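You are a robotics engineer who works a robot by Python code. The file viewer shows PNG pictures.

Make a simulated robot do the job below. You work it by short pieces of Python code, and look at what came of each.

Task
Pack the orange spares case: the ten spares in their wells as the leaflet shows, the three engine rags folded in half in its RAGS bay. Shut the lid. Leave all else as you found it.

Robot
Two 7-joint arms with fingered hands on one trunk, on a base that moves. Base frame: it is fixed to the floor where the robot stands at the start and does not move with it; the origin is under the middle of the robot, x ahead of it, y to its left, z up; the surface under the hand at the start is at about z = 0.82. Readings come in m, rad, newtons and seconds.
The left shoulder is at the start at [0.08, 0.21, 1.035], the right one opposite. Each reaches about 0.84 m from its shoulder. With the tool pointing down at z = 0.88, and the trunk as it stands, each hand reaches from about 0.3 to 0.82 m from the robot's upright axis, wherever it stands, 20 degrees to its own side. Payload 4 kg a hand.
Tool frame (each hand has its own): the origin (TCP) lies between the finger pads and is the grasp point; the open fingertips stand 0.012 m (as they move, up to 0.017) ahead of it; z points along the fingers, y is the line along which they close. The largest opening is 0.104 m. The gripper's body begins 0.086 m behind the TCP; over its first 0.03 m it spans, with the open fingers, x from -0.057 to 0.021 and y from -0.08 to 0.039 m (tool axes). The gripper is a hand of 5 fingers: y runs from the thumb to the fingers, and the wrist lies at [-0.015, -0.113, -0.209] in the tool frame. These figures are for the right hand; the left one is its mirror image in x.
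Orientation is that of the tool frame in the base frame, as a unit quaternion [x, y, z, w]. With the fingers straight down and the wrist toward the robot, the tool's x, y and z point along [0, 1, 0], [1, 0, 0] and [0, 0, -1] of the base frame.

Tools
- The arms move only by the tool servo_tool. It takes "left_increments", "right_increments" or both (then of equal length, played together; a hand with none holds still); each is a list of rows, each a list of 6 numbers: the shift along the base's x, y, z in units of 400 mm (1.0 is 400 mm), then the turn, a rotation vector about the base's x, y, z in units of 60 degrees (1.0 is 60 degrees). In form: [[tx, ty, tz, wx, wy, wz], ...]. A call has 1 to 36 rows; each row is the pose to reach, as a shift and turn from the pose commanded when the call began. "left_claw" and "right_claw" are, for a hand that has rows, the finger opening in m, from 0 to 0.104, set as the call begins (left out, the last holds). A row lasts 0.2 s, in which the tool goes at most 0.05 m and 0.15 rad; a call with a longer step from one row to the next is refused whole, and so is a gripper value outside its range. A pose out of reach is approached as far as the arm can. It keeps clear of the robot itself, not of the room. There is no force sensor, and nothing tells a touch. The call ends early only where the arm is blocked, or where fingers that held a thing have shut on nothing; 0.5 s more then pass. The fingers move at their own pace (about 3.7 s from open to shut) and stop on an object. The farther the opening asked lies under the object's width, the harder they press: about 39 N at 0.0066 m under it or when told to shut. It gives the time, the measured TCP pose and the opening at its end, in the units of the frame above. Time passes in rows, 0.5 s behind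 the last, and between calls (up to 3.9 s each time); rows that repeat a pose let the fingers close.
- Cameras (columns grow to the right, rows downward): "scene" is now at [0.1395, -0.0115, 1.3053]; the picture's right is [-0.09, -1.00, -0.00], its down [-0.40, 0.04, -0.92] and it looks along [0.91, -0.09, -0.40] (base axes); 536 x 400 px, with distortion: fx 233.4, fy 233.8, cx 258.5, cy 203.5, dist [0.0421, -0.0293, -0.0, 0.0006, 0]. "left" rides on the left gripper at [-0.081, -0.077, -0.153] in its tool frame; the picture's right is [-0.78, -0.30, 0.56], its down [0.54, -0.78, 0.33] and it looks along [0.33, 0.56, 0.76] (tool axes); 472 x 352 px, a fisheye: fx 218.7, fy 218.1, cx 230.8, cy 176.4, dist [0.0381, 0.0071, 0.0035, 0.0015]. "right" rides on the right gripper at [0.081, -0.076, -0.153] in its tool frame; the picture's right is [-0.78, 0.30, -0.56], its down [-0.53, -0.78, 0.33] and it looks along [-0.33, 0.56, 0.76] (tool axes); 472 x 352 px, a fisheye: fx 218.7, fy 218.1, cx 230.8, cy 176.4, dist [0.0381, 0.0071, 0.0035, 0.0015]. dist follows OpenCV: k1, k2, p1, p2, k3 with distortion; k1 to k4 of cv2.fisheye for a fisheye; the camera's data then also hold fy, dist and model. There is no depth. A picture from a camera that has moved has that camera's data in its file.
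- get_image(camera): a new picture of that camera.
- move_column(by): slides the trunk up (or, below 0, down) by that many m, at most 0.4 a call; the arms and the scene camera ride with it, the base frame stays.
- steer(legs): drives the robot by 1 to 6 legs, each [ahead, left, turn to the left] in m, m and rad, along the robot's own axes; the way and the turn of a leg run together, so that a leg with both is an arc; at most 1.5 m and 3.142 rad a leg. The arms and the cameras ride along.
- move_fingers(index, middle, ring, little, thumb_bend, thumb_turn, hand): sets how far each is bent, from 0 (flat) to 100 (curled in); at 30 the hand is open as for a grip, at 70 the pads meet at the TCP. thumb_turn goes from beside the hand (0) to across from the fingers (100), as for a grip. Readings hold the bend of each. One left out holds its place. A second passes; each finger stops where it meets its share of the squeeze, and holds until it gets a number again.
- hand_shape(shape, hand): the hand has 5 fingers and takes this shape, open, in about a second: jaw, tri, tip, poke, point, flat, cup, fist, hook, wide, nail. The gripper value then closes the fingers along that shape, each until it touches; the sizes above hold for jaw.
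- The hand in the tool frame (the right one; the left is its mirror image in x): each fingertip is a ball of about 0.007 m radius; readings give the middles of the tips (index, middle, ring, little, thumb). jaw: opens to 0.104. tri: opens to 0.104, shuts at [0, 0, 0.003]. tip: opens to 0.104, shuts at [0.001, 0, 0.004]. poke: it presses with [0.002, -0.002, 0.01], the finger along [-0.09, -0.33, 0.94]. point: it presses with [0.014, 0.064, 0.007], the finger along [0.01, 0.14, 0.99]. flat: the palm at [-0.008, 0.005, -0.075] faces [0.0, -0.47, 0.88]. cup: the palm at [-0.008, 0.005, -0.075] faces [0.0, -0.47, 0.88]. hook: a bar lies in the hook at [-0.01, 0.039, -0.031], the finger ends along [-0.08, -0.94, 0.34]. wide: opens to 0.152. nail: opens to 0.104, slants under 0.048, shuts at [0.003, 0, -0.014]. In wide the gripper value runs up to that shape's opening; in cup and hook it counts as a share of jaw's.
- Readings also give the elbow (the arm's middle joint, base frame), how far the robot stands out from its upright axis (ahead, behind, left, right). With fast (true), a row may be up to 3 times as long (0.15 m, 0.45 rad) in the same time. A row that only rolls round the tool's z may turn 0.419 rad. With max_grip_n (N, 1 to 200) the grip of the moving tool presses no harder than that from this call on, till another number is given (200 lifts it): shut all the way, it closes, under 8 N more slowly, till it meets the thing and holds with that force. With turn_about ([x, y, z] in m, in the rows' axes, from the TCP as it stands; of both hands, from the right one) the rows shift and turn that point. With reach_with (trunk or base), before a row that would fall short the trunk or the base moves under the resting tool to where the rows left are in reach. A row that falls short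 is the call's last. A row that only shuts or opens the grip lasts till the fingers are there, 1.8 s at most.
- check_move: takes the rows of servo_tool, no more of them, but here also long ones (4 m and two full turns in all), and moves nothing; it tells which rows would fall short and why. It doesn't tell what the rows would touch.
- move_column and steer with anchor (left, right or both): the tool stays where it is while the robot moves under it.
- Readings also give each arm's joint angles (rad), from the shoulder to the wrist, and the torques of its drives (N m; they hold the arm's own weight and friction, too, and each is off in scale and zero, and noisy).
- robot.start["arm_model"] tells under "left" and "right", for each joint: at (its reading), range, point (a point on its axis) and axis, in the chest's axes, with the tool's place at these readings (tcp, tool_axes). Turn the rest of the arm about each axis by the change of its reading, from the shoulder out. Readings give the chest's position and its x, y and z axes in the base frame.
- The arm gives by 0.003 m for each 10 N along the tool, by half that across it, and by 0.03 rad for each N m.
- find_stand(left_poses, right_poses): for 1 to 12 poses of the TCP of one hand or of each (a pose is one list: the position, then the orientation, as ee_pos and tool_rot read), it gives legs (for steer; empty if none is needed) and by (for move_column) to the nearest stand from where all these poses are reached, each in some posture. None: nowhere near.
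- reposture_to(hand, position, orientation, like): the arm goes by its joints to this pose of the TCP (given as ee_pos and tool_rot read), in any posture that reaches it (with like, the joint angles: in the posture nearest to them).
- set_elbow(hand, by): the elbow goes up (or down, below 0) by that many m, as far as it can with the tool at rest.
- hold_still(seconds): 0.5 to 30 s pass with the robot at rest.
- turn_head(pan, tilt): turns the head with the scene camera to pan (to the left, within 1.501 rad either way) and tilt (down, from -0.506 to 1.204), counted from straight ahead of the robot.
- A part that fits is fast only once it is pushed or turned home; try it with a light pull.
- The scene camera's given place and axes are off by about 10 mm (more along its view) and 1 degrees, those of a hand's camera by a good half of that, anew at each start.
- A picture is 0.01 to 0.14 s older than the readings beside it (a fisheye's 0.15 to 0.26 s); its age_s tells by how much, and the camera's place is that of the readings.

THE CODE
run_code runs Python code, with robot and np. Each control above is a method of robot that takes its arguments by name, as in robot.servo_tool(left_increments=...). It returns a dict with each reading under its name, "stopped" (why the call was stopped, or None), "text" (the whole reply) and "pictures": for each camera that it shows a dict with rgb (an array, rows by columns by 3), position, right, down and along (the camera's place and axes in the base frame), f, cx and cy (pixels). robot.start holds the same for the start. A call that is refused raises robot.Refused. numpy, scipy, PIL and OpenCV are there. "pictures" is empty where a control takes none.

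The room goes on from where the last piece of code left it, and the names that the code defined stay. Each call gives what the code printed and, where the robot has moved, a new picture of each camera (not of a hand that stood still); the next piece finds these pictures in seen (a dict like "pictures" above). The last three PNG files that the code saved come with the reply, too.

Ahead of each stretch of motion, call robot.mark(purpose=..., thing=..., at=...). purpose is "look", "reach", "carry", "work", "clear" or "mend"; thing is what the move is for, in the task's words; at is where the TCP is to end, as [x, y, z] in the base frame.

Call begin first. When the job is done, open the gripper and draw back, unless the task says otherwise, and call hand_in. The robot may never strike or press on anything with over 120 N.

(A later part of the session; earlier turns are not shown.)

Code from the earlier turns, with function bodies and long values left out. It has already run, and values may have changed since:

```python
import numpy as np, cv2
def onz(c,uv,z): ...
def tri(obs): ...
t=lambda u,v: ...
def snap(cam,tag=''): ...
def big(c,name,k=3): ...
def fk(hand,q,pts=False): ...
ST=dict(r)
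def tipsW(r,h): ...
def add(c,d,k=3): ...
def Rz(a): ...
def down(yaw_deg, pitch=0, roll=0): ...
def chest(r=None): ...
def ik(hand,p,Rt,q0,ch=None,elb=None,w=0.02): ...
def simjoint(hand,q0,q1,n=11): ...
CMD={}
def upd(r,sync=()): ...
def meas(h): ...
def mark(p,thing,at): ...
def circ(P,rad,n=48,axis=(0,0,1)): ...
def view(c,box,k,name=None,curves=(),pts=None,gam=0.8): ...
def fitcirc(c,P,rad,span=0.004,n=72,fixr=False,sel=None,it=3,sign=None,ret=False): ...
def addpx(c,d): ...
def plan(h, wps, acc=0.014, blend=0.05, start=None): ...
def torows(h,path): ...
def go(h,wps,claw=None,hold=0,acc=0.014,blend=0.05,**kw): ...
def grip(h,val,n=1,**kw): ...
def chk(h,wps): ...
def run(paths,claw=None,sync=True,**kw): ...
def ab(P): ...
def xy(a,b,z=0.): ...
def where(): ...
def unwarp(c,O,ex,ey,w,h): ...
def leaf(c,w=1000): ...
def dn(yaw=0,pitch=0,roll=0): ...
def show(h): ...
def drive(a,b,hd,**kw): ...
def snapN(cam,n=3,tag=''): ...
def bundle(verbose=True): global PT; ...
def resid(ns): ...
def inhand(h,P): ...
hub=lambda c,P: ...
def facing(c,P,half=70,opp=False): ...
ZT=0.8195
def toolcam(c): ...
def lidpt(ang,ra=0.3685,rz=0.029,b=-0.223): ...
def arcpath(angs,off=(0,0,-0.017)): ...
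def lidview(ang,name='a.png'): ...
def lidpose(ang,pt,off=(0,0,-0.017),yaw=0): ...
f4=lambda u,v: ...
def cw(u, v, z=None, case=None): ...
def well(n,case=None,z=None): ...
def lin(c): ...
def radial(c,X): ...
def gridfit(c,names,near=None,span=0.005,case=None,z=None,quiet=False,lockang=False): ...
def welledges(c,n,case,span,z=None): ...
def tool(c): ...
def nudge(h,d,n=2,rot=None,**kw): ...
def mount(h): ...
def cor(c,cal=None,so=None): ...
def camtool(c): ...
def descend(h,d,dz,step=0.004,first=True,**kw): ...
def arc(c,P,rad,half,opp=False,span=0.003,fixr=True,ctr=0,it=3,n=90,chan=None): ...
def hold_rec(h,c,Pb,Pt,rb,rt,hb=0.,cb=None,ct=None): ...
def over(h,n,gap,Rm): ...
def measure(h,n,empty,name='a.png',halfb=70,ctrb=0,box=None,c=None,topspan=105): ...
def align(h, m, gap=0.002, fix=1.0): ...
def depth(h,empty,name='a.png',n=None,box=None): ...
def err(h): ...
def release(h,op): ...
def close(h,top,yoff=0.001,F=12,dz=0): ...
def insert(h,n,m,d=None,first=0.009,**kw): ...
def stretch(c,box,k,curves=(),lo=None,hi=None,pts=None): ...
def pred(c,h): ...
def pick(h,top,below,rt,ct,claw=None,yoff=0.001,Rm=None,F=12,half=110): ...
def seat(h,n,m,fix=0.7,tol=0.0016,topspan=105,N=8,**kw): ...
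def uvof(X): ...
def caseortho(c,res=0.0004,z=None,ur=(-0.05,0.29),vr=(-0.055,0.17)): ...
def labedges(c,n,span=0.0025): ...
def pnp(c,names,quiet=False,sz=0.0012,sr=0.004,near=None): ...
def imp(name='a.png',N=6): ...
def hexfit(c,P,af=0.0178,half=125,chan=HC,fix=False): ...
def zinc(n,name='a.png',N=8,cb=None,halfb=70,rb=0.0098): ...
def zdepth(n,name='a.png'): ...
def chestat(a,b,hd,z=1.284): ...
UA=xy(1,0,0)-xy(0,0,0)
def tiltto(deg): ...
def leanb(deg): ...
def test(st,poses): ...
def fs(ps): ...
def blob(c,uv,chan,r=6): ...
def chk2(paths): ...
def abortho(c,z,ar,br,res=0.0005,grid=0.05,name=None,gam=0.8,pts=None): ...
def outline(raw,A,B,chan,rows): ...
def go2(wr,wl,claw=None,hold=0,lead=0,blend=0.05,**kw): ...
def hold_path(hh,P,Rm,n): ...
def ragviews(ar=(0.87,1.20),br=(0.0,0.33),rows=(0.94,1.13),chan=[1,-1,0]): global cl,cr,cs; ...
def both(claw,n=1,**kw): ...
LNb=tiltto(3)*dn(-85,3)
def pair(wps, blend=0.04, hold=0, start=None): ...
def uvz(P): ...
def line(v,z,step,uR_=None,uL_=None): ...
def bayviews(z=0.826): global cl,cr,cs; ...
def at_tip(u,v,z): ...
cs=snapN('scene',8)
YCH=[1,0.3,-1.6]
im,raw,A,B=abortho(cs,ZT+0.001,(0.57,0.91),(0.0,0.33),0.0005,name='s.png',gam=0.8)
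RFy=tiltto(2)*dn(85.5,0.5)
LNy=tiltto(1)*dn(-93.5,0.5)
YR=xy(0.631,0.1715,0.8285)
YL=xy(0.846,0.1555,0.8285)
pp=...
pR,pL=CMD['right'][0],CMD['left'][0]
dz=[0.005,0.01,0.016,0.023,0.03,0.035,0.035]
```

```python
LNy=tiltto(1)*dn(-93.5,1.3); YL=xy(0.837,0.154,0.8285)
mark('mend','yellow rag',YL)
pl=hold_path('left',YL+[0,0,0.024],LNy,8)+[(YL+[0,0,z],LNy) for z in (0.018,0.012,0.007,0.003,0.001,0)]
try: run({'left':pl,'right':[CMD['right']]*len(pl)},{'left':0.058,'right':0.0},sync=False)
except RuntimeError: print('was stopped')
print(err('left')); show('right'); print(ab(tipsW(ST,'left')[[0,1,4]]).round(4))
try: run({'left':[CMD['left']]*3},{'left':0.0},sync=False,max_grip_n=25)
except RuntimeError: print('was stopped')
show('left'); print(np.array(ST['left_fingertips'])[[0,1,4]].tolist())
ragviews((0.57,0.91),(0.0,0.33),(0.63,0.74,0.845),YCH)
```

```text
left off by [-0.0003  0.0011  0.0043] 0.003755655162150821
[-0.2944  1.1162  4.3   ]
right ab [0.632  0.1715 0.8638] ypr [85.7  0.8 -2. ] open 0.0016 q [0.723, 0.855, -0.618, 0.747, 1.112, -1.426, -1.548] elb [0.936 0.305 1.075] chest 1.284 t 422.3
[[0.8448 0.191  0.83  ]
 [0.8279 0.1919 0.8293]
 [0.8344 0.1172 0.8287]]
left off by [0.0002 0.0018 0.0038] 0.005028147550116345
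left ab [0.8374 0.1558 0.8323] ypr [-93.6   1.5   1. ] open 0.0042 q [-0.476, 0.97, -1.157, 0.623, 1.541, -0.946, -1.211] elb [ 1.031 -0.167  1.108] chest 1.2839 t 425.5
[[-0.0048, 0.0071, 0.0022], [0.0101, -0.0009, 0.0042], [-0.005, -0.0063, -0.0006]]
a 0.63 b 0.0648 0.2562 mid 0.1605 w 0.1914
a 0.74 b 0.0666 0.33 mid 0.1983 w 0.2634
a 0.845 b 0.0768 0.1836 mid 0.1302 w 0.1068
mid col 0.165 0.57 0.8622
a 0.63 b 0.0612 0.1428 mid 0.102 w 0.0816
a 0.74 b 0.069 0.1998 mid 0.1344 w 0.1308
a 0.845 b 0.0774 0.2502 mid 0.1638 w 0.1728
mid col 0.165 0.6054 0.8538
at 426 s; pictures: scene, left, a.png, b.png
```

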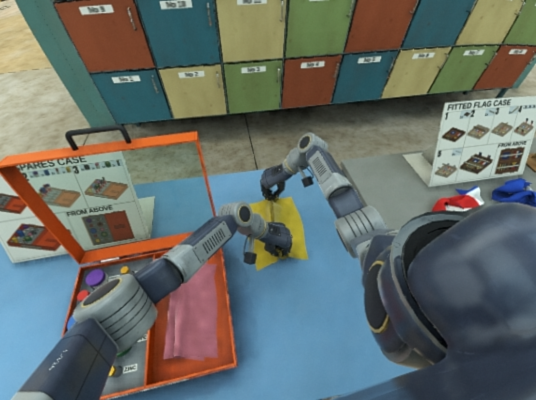

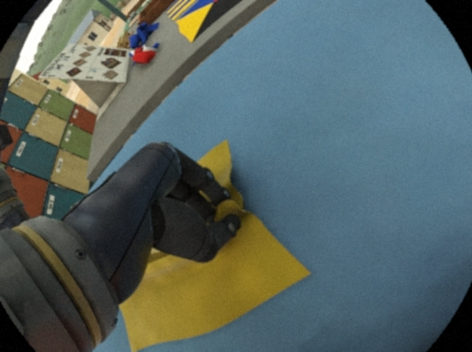

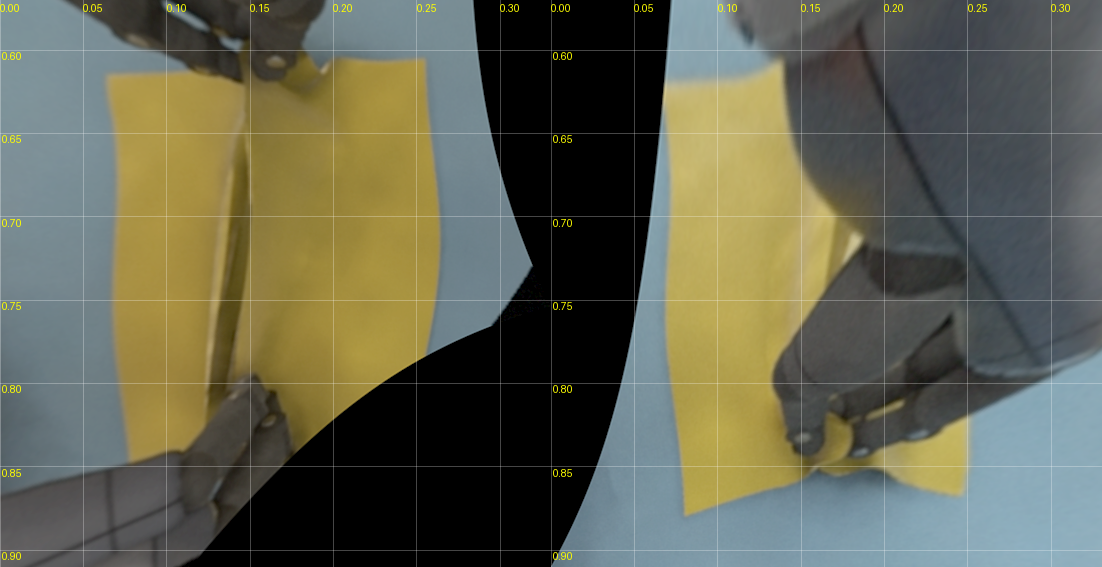

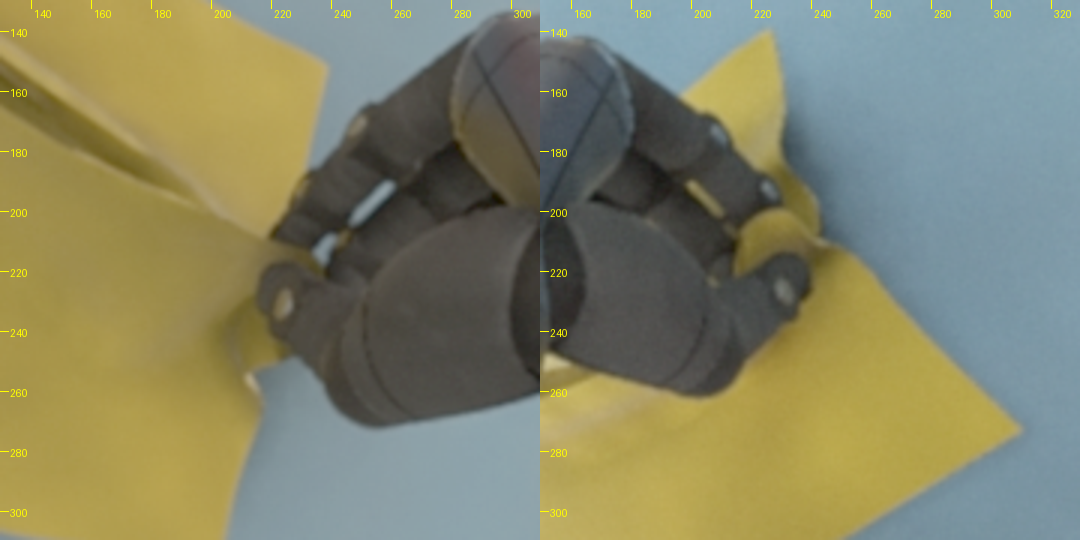

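```python
pR,pL=meas('right')[0],CMD['left'][0]
top=0.965; dl=pL-pR; dl[2]=0; print(np.linalg.norm(dl)); dl*=0.205/np.linalg.norm(dl)
a1=np.r_[pR[:2],0.875]; a2=np.r_[pR[:2],top]+UA*0.02
n1=5; pp={'right':[(pR+(a1-pR)*(i+1)/n1,RFy) for i in range(n1)],'left':[(pL+(a1+dl-pL)*s,LNy) for s in (0.12,0.28,0.48,0.72,1.0)]}
for s in (0.17,0.37,0.57,0.76,0.91,1.0,1.0):
    q=a1+(a2-a1)*s; pp['right'].append((q,RFy)); pp['left'].append((q+dl,LNy))
chk2(pp); mark('carry','yellow rag',cw(0.025,0.228,0.85))
try: run(pp,sync=False)
except RuntimeError: print('was stopped')
show('right'); show('left')
```

```text
0.20587765745176134
every row is in reach
right ab [0.6522 0.1721 0.9658] ypr [85.7  0.8 -2. ] open 0.0016 q [0.801, 0.874, -0.593, 1.089, 1.107, -1.66, -1.302] elb [0.94  0.321 1.079] chest 1.2836 t 428.6
left ab [0.8562 0.1541 0.9655] ypr [-93.6   1.2   0.8] open 0.0013 q [-0.304, 1.11, -1.206, 1.063, 1.449, -1.131, -0.812] elb [ 1.01  -0.211  1.144] chest 1.2836 t 428.6
at 429 s; pictures: scene, right, left
```

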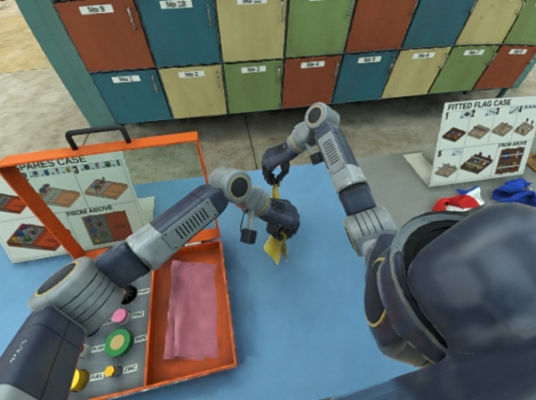

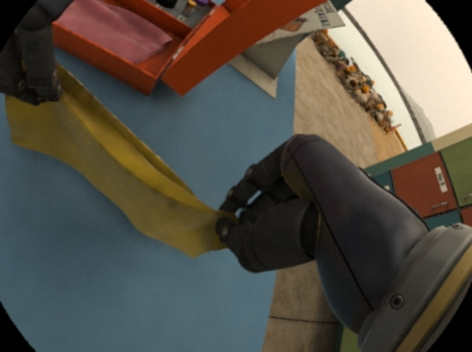

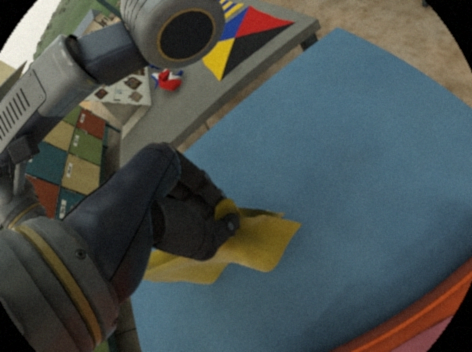

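```python
drive(1.45,0.03,20); STAND=5; show('right'); show('left')
cr=snapN('right',3); cl=snapN('left',3); cs=snapN('scene',3)
view(cs,(220,170,340,300),7,'s.png'); view(cl,(120,170,340,310),5,'b.png',gam=0.6)
Cs=np.array([cw(u,v,0.864) for u,v in ((-0.046,0.356),(0.282,0.356),(0.282,0.153),(-0.046,0.153))]); view(cr,(0,0,280,280),3,'a.png',pts=Cs,gam=0.5)
```

```text
stand a,b [1.446  0.0325] heading 200.4312540560657
head pan, tilt: [-0.497, 0.899]
right ab [0.8219 0.1562 0.9655] ypr [85.9  0.8 -1.9] open 0.0016 q [0.801, 0.874, -0.593, 1.087, 1.107, -1.658, -1.302] elb [1.108 0.306 1.079] chest 1.2836 t 431.7
left ab [1.0257 0.1391 0.9653] ypr [-93.2   1.3   0.9] open 0.0013 q [-0.304, 1.11, -1.206, 1.059, 1.449, -1.131, -0.815] elb [ 1.181 -0.225  1.144] chest 1.2836 t 431.7
at 432 s; pictures: scene, right, left, s.png, b.png, a.png
```

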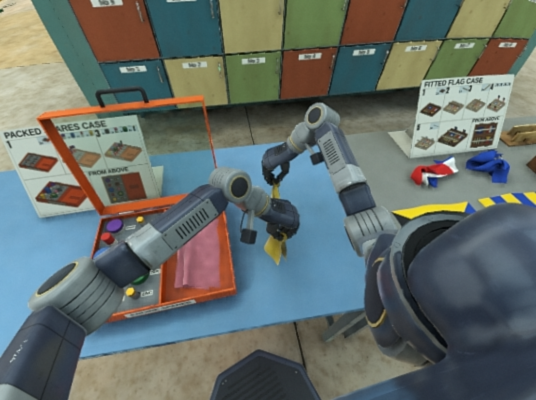

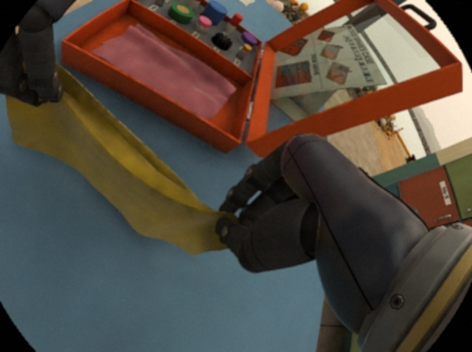

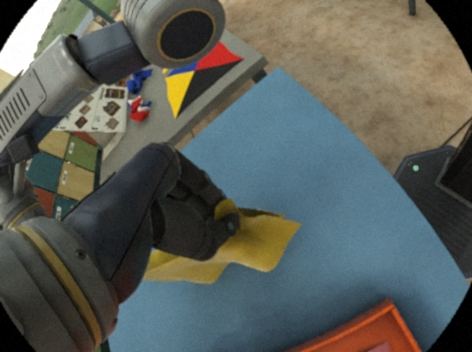

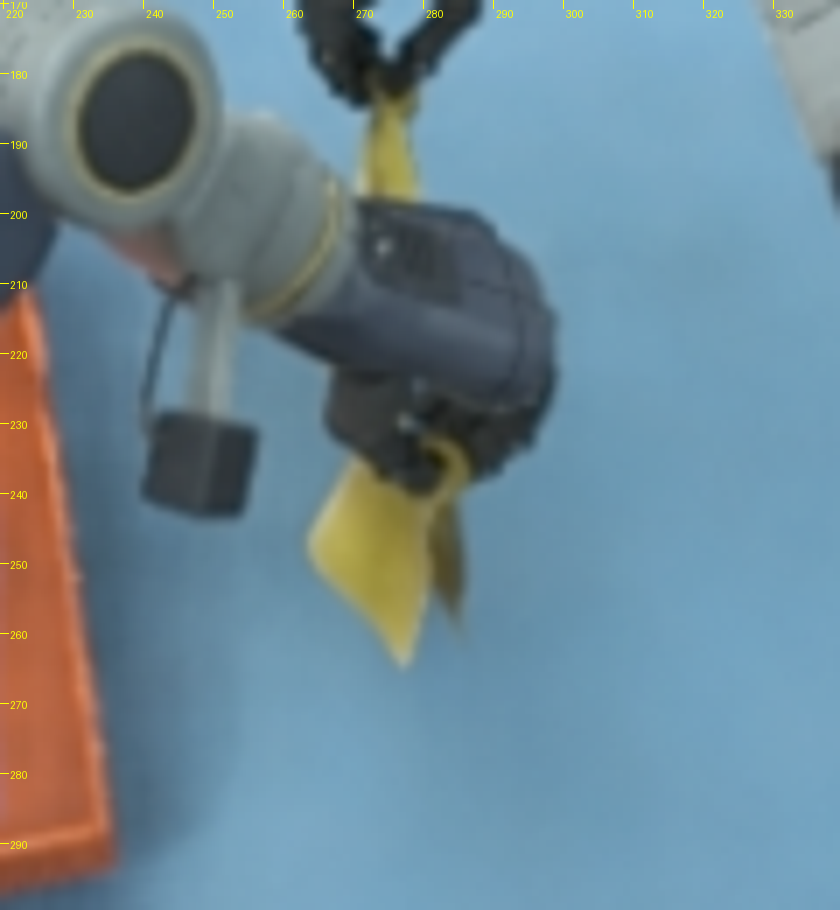

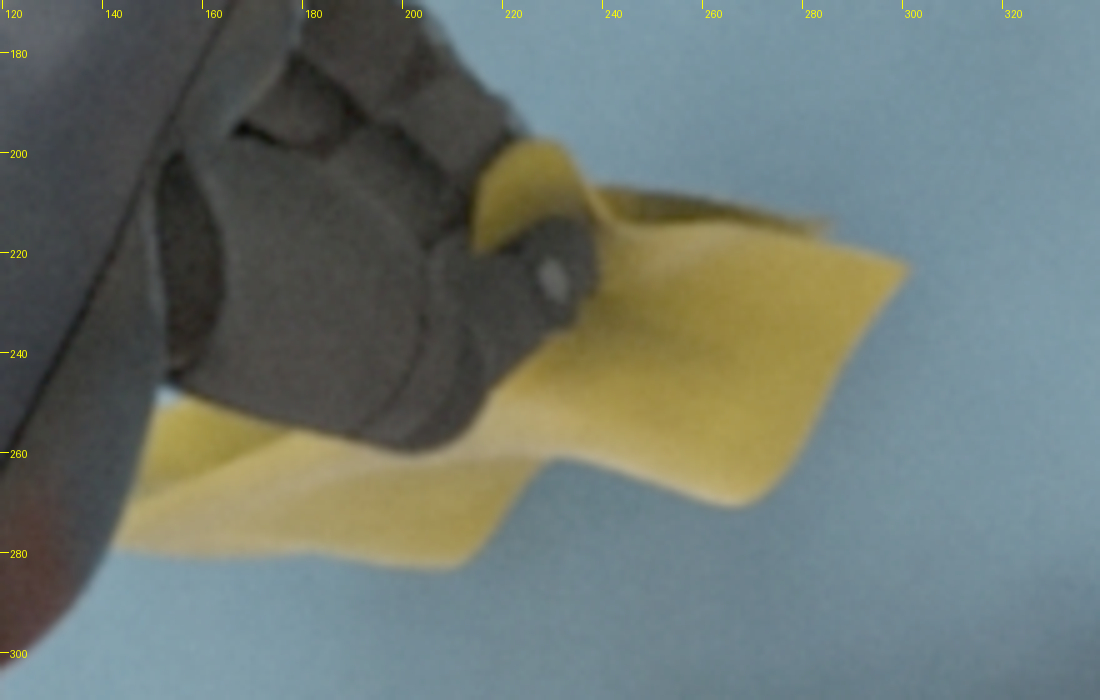

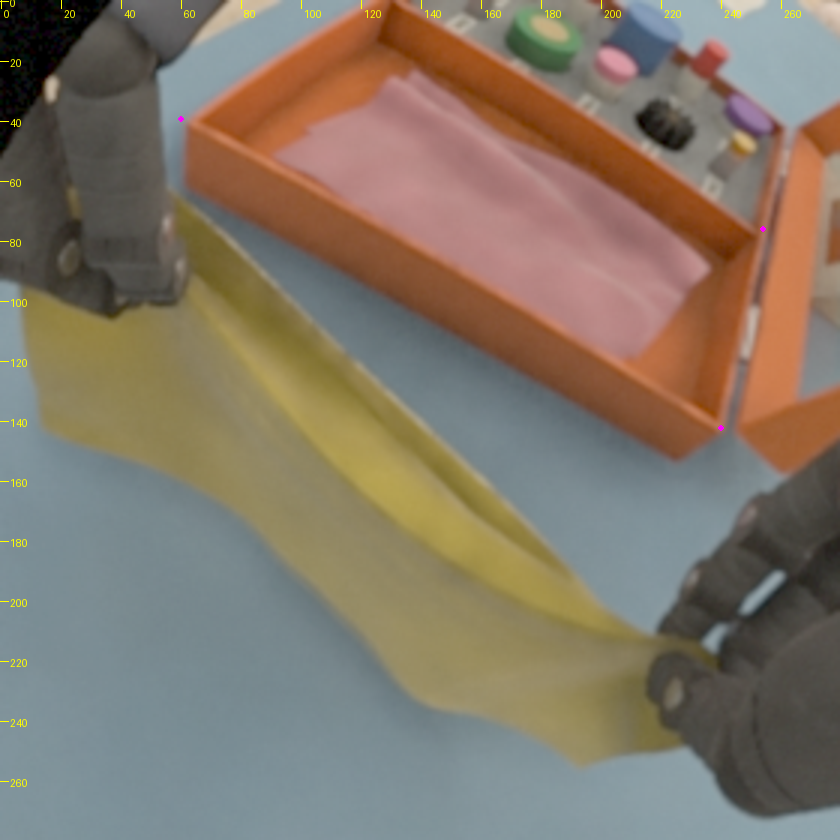

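```python
uR,uL=0.027,0.232
wps=[line(0.44,0.962,0.028),line(0.37,0.945,0.022),line(0.29,0.93,0.018),line(0.26,0.90,0.012),line(0.226,0.853,0.01)]
pp=pair(wps,blend=0.025,hold=1); chk2(pp); print(len(pp['right']))
mark('carry','yellow rag',cw(uR,0.226,0.853))
try: run(pp,sync=False)
except RuntimeError: print('was stopped')
show('right'); show('left'); print(err('right'),err('left')); bayviews(0.832); view(cs,(140,170,290,320),6,'s.png')
```

```text
every row is in reach
23
right ab [ 0.8572 -0.1479  0.8525] ypr [92.1  0.8 -3.2] open 0.0016 q [0.098, 0.866, -0.642, 0.693, 1.047, -1.077, -1.154] elb [1.086 0.158 1.077] chest 1.2836 t 438.2
left ab [ 1.0617 -0.1348  0.8535] ypr [-85.3   3.1   2.8] open 0.0013 q [0.627, 0.759, -1.442, 1.354, 1.408, -1.204, -1.304] elb [ 1.347 -0.374  1.064] chest 1.2836 t 438.2
[-0.4411 -0.0005 -0.5   ] [-0.6985  0.626   0.5   ]
at 438 s; pictures: scene, right, left, a.png, s.png
```

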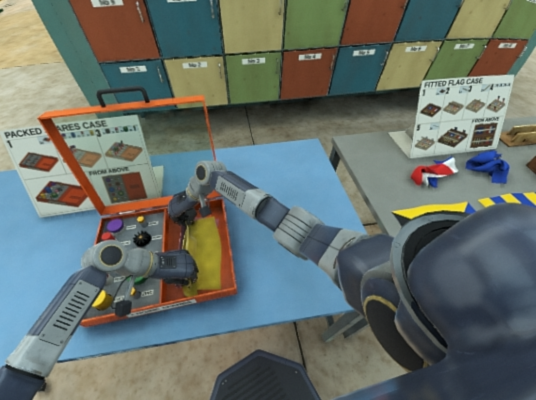

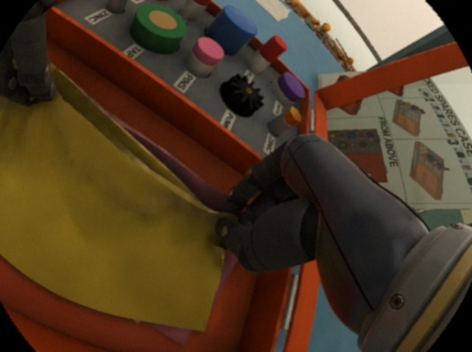

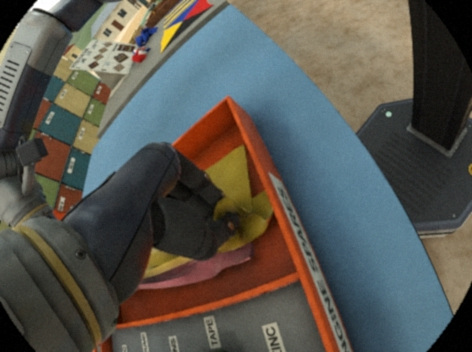

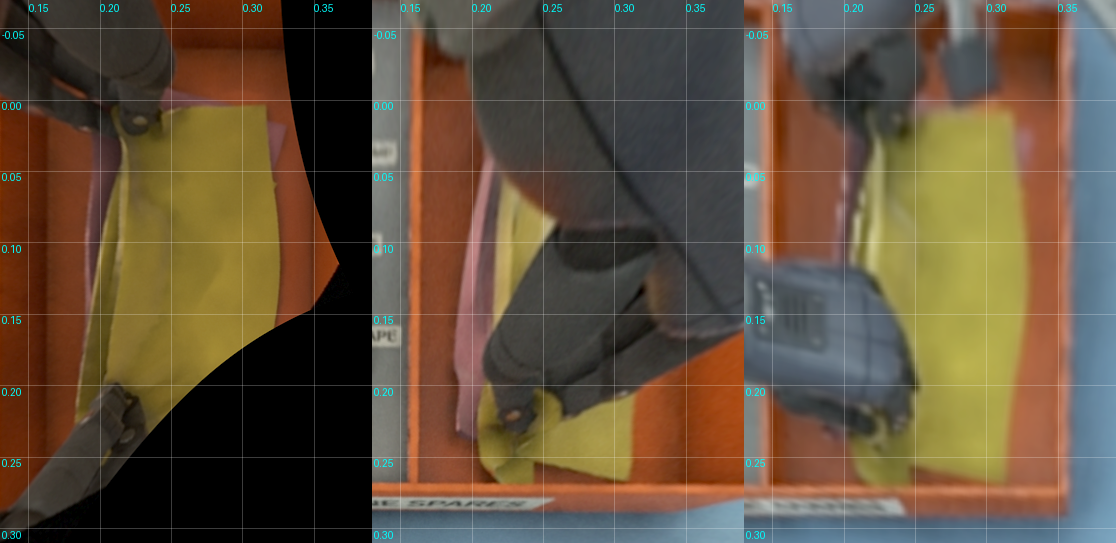

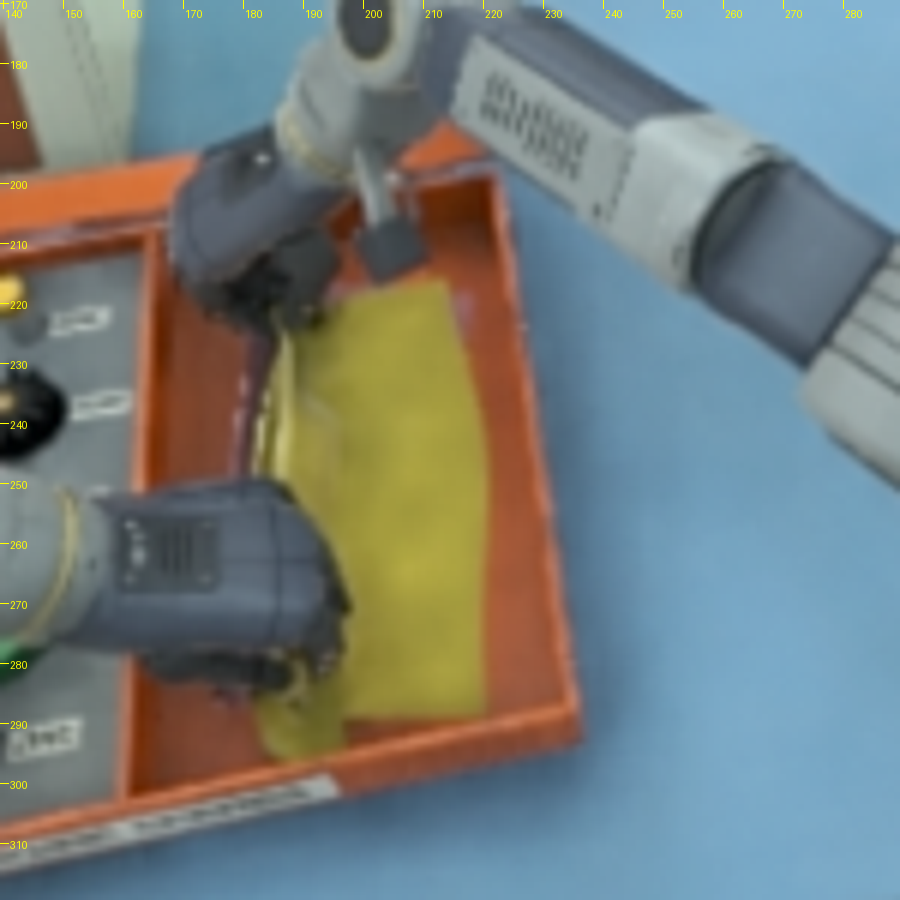

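```python
cl=snapN('left',8); cs=snapN('scene',8); cr=snapN('right',6)
view(cl,(180,135,300,275),7,'a.png',gam=0.5); view(cs,(165,260,235,310),13,'s.png',gam=0.8); view(cr,(0,40,260,352),3,'b.png',gam=0.5)
```

```text
at 438 s; pictures: a.png, s.png, b.png
```

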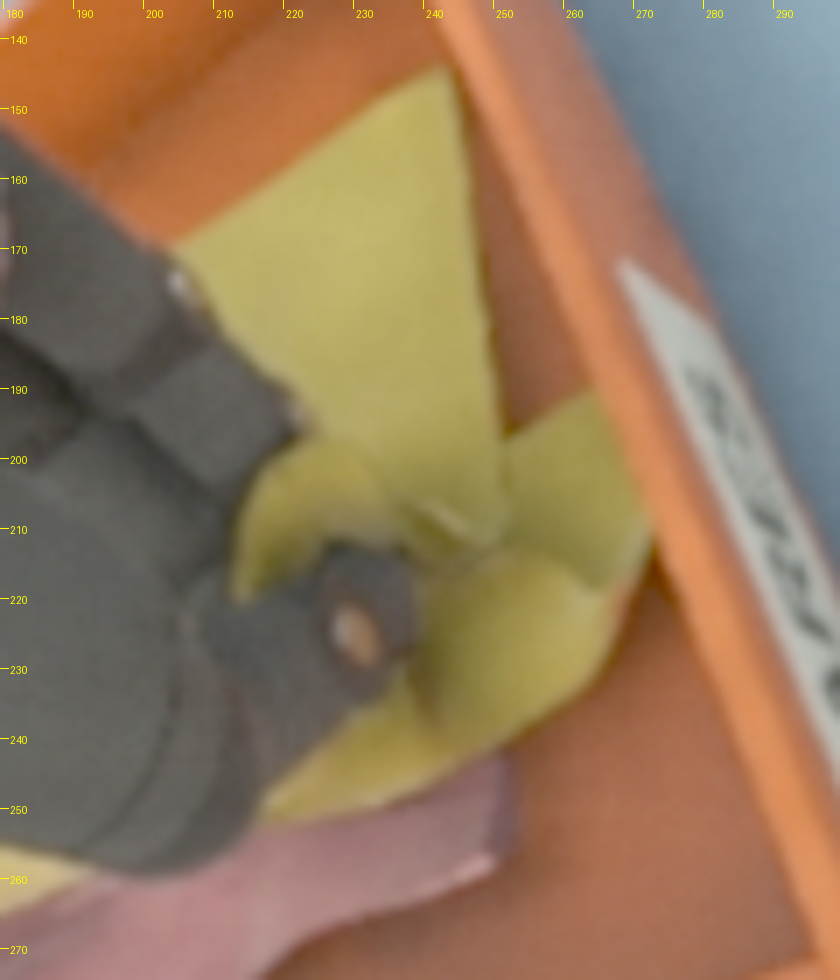

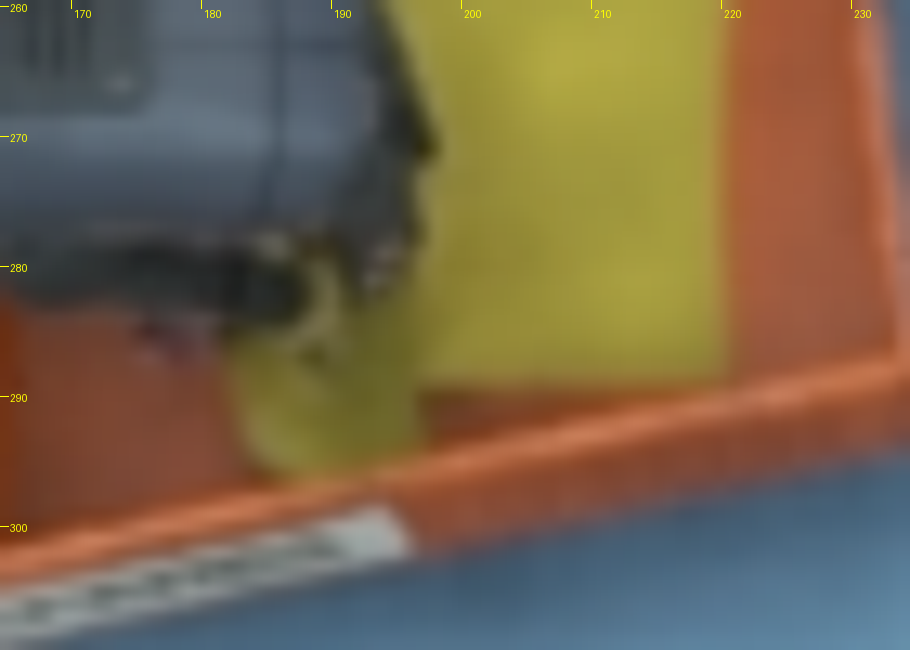

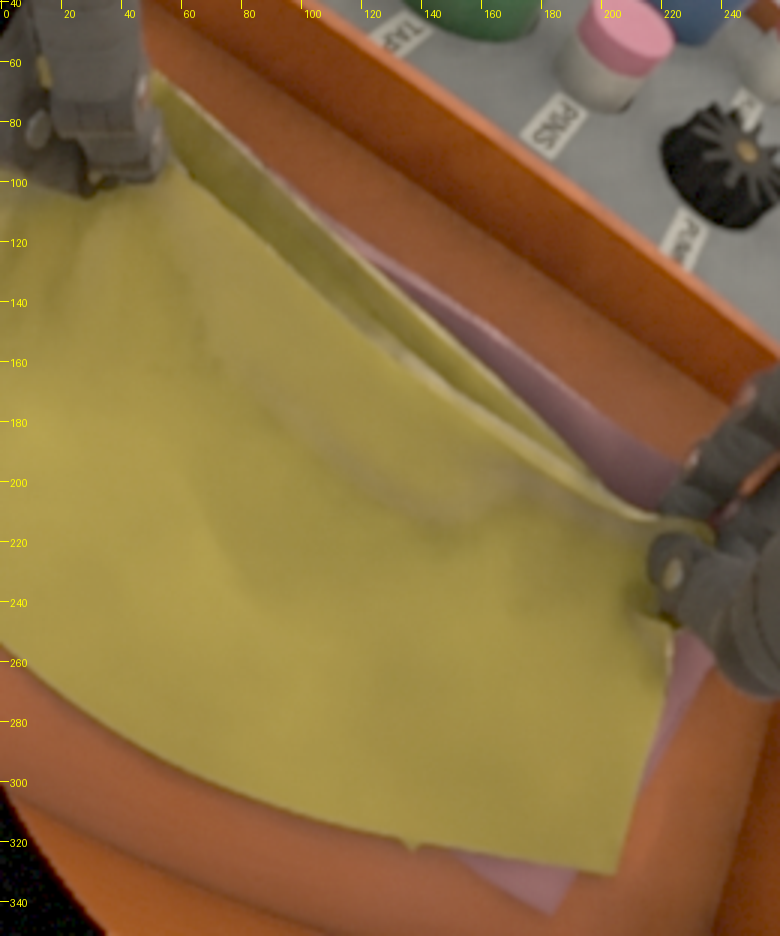

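```python
RFb=tiltto(6)*dn(92,1); uR,uL=0.018,0.226
wps=[line(0.235,0.90,0.02),line(0.225,0.965,0.022),line(0.14,0.972,0.025),line(0.135,0.948,0.012)]
pp=pair(wps,blend=0.025,hold=2); chk2(pp); print(len(pp['right']))
mark('mend','yellow rag',cw(uR,0.288,0.853))
try: run(pp,sync=False)
except RuntimeError: print('was stopped')
show('right'); show('left')
cl=snapN('left',4); cs=snapN('scene',4); cr=snapN('right',4)
view(cl,(120,140,340,310),4,'a.png',gam=0.5); view(cs,(110,170,260,320),6,'s.png',gam=0.8); view(cr,(0,40,280,352),3,'b.png',gam=0.5)
```

```text
every row is in reach
14
right ab [ 0.8543 -0.2404  0.9474] ypr [92.1  0.7 -6. ] open 0.0016 q [-0.094, 1.096, -0.654, 0.607, 1.019, -1.087, -0.949] elb [1.061 0.1   1.133] chest 1.2839 t 441.0
left ab [ 1.0617 -0.2269  0.9482] ypr [-85.4   3.2   2.8] open 0.0013 q [0.773, 0.942, -1.311, 1.431, 1.571, -1.463, -1.321] elb [ 1.359 -0.418  1.104] chest 1.2839 t 441.0
at 441 s; pictures: scene, right, left, a.png, s.png, b.png
```

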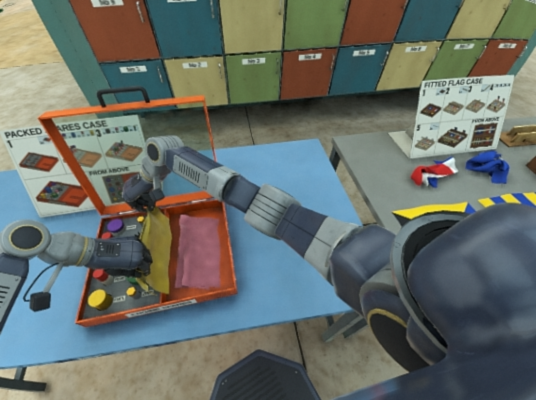

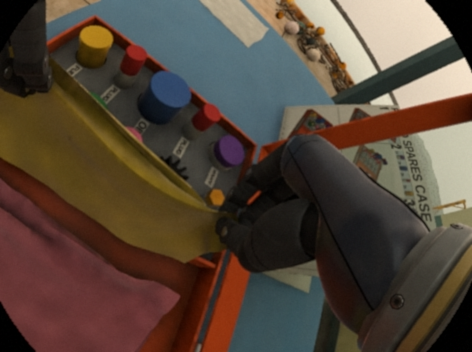

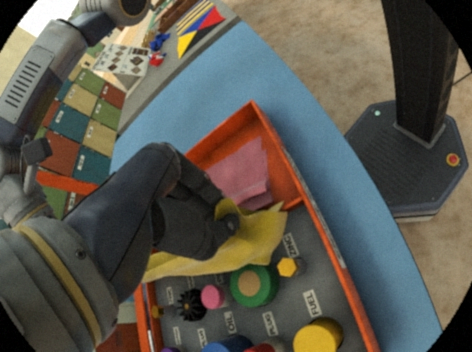

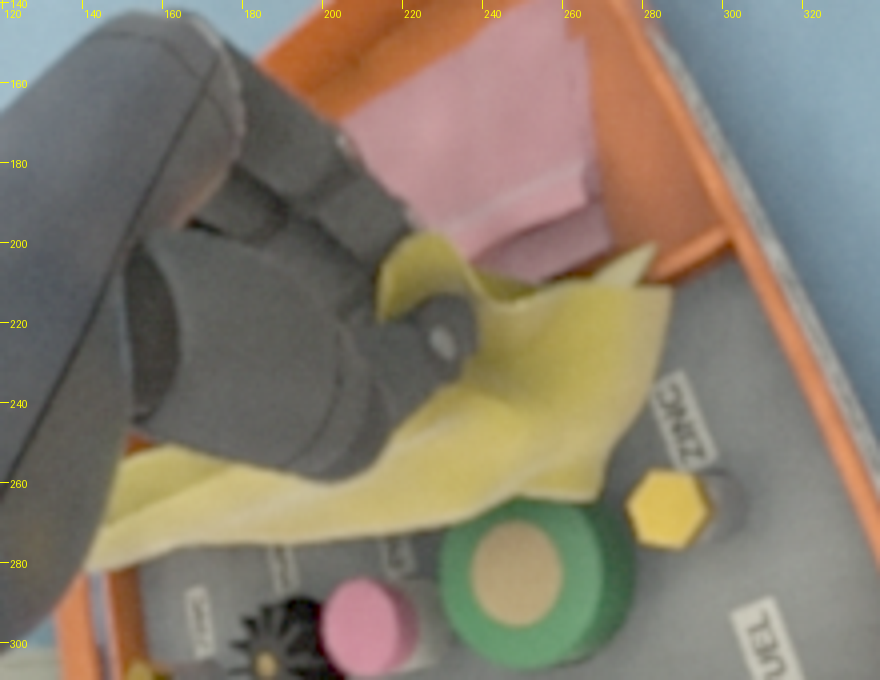

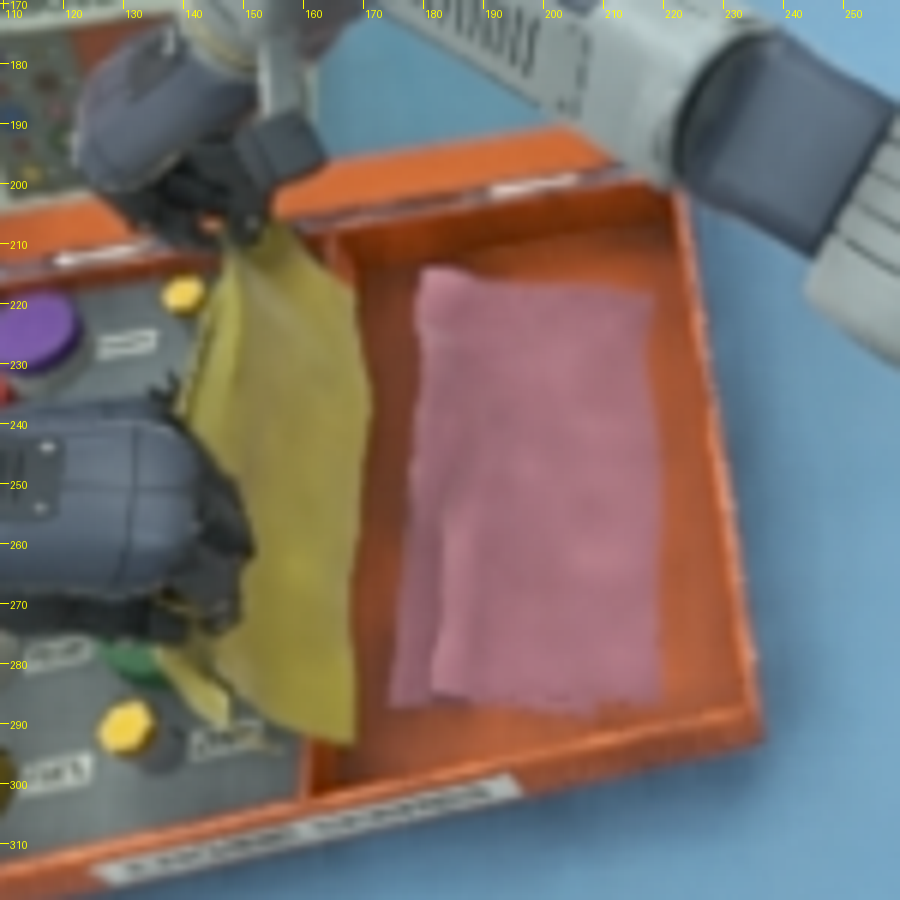

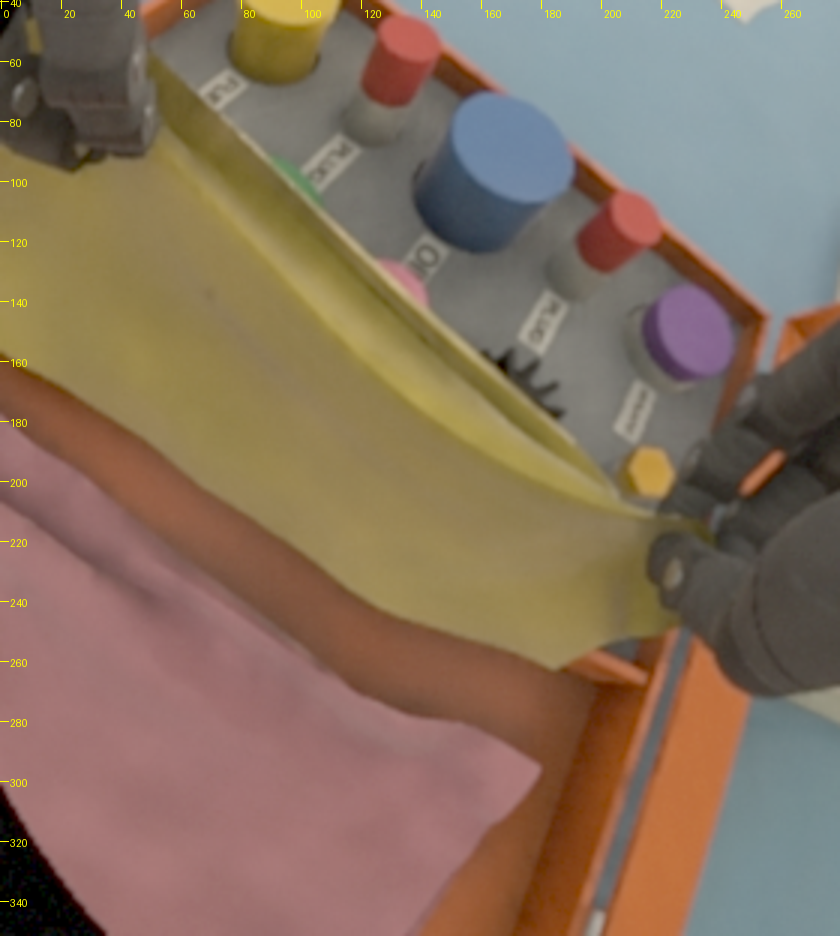

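```python
wps=[line(0.17,0.932,0.015),line(0.218,0.917,0.015),line(0.255,0.89,0.012),line(0.288,0.853,0.01)]
pp=pair(wps,blend=0.02,hold=1); chk2(pp); print(len(pp['right']))
mark('carry','yellow rag',cw(uR,0.288,0.853))
try: run(pp,sync=False)
except RuntimeError: print('was stopped')
show('right'); show('left'); print(err('right'),err('left')); bayviews(0.832); view(cs,(140,170,290,320),6,'s.png'); view(cl,(120,170,340,352),4,'b.png',gam=0.5)
```

```text
every row is in reach
17
right ab [ 0.8449 -0.0863  0.853 ] ypr [92.1  0.6 -6.2] open 0.0016 q [0.279, 0.782, -0.677, 0.859, 1.021, -1.134, -1.218] elb [1.1   0.199 1.059] chest 1.2833 t 444.7
left ab [ 1.0521 -0.0731  0.8526] ypr [-85.3   3.    2.7] open 0.0013 q [0.445, 0.747, -1.405, 1.335, 1.347, -1.127, -1.173] elb [ 1.318 -0.351  1.061] chest 1.2833 t 444.7
[-0.0651  0.3903  0.    ] [-0.5692  0.8537 -0.4   ]
at 445 s; pictures: scene, right, left, a.png, s.png, b.png
```

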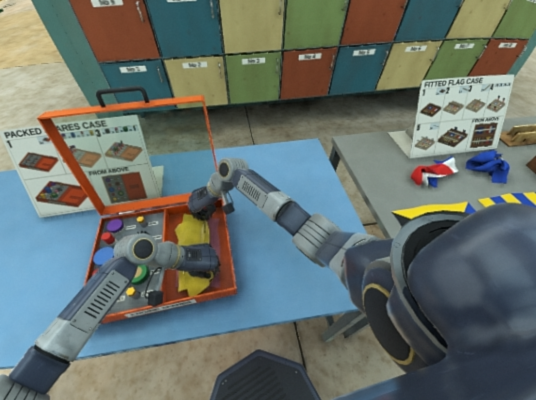

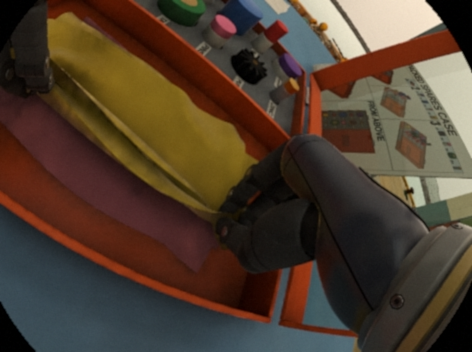

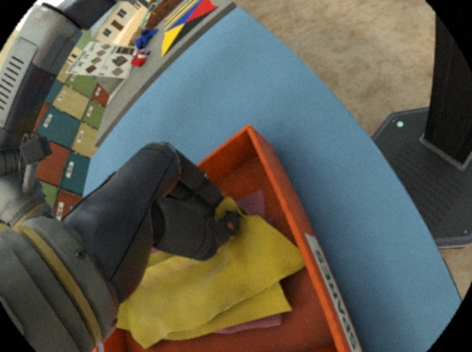

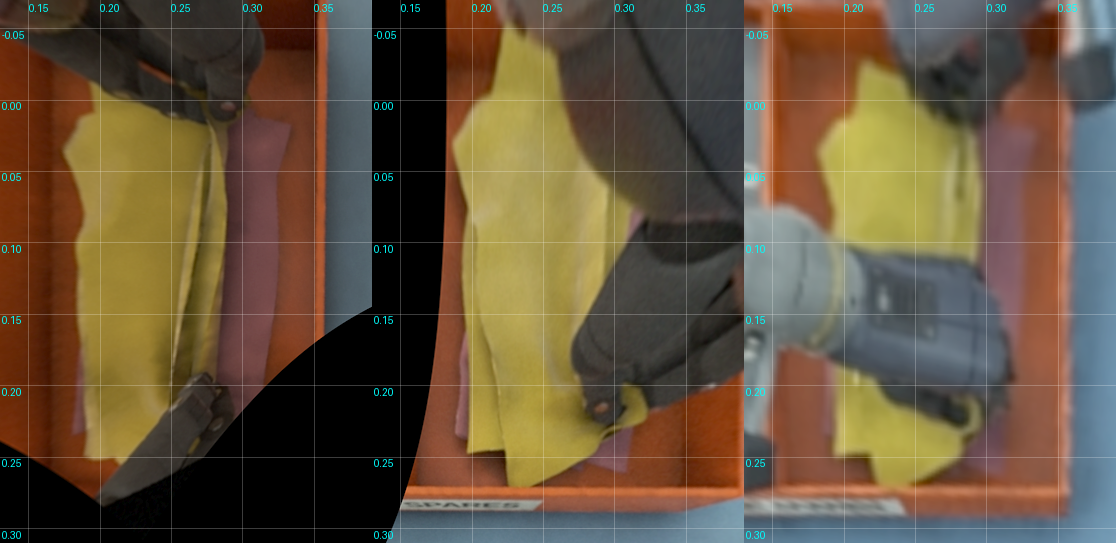

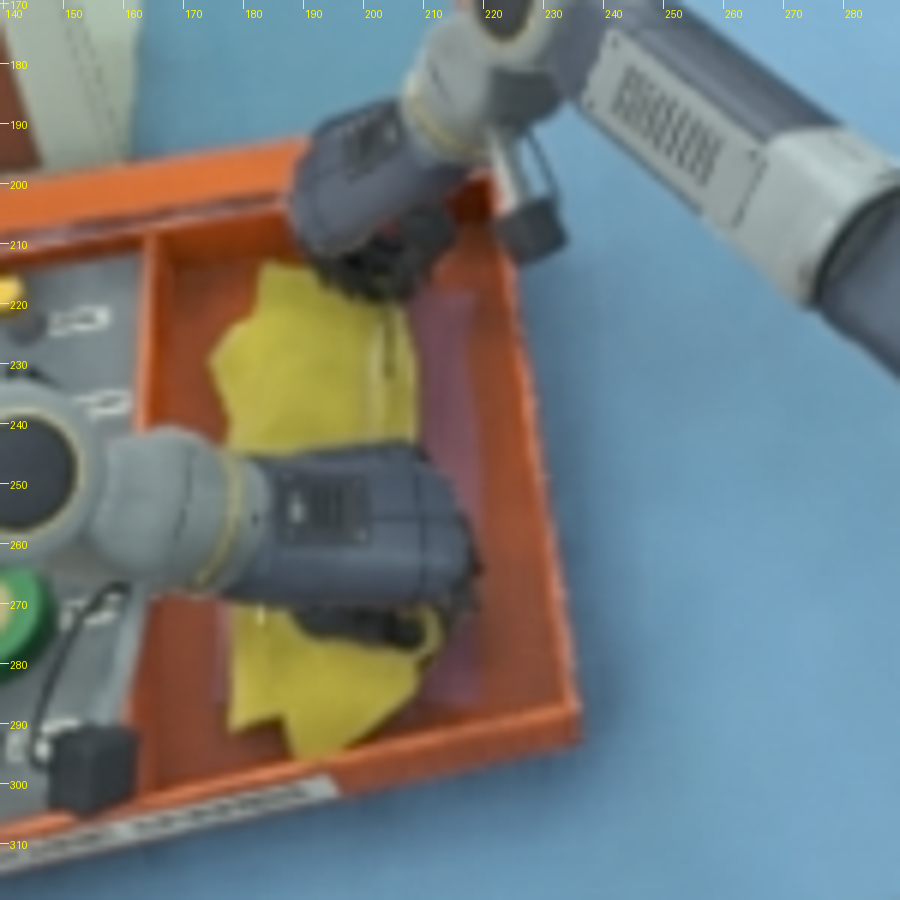

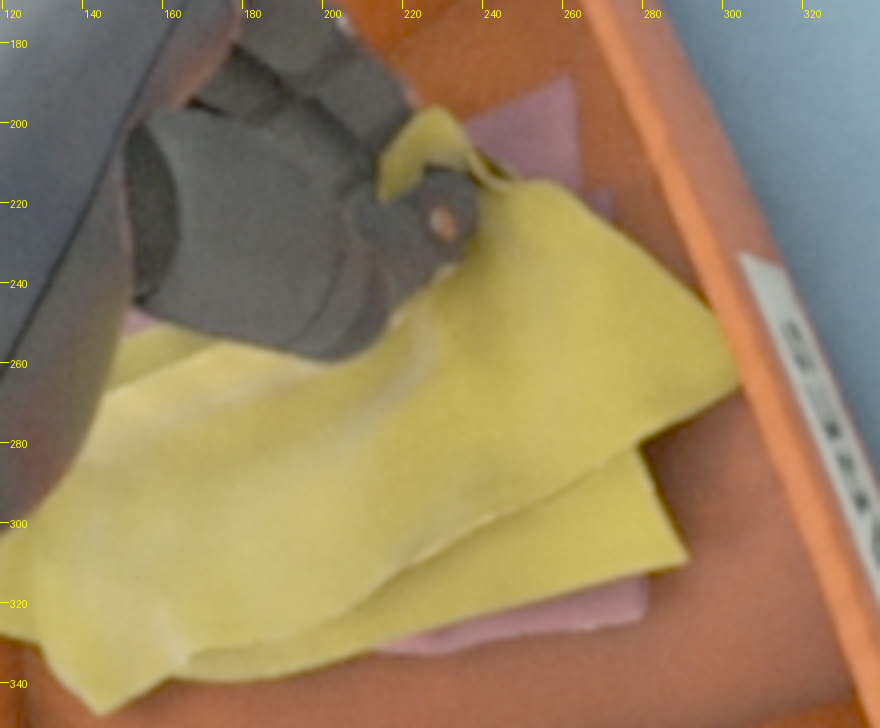

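```python
mark('clear','yellow rag',cw(uR,0.29,0.965))
rows=[(0.290,0.853),(0.292,0.853),(0.295,0.855),(0.298,0.859),(0.301,0.865),(0.303,0.874),(0.305,0.888),(0.305,0.908),(0.30,0.93),(0.295,0.953),(0.29,0.965),(0.29,0.965)]
pp={'right':[(cw(uR,v,z),RFb) for v,z in rows],'left':[(cw(uL,v,z),LNb) for v,z in rows]}
chk2(pp)
try: run(pp,{'right':0.028,'left':0.028},sync=False)
except RuntimeError: print('was stopped')
show('right'); show('left'); bayviews(0.834); view(cs,(140,170,290,320),6,'s.png'); view(cl,(140,170,360,352),4,'b.png',gam=0.6)
```

```text
every row is in reach
right ab [ 0.8446 -0.0847  0.9652] ypr [92.1  0.6 -6.2] open 0.0282 q [0.335, 0.895, -0.682, 1.091, 1.019, -1.361, -1.002] elb [1.076 0.21  1.084] chest 1.2842 t 447.3
left ab [ 1.0516 -0.0718  0.9651] ypr [-85.2   3.2   2.8] open 0.0262 q [0.438, 0.929, -1.312, 1.548, 1.422, -1.279, -0.925] elb [ 1.292 -0.375  1.1  ] chest 1.2842 t 447.3
at 447 s; pictures: scene, right, left, a.png, s.png, b.png
```

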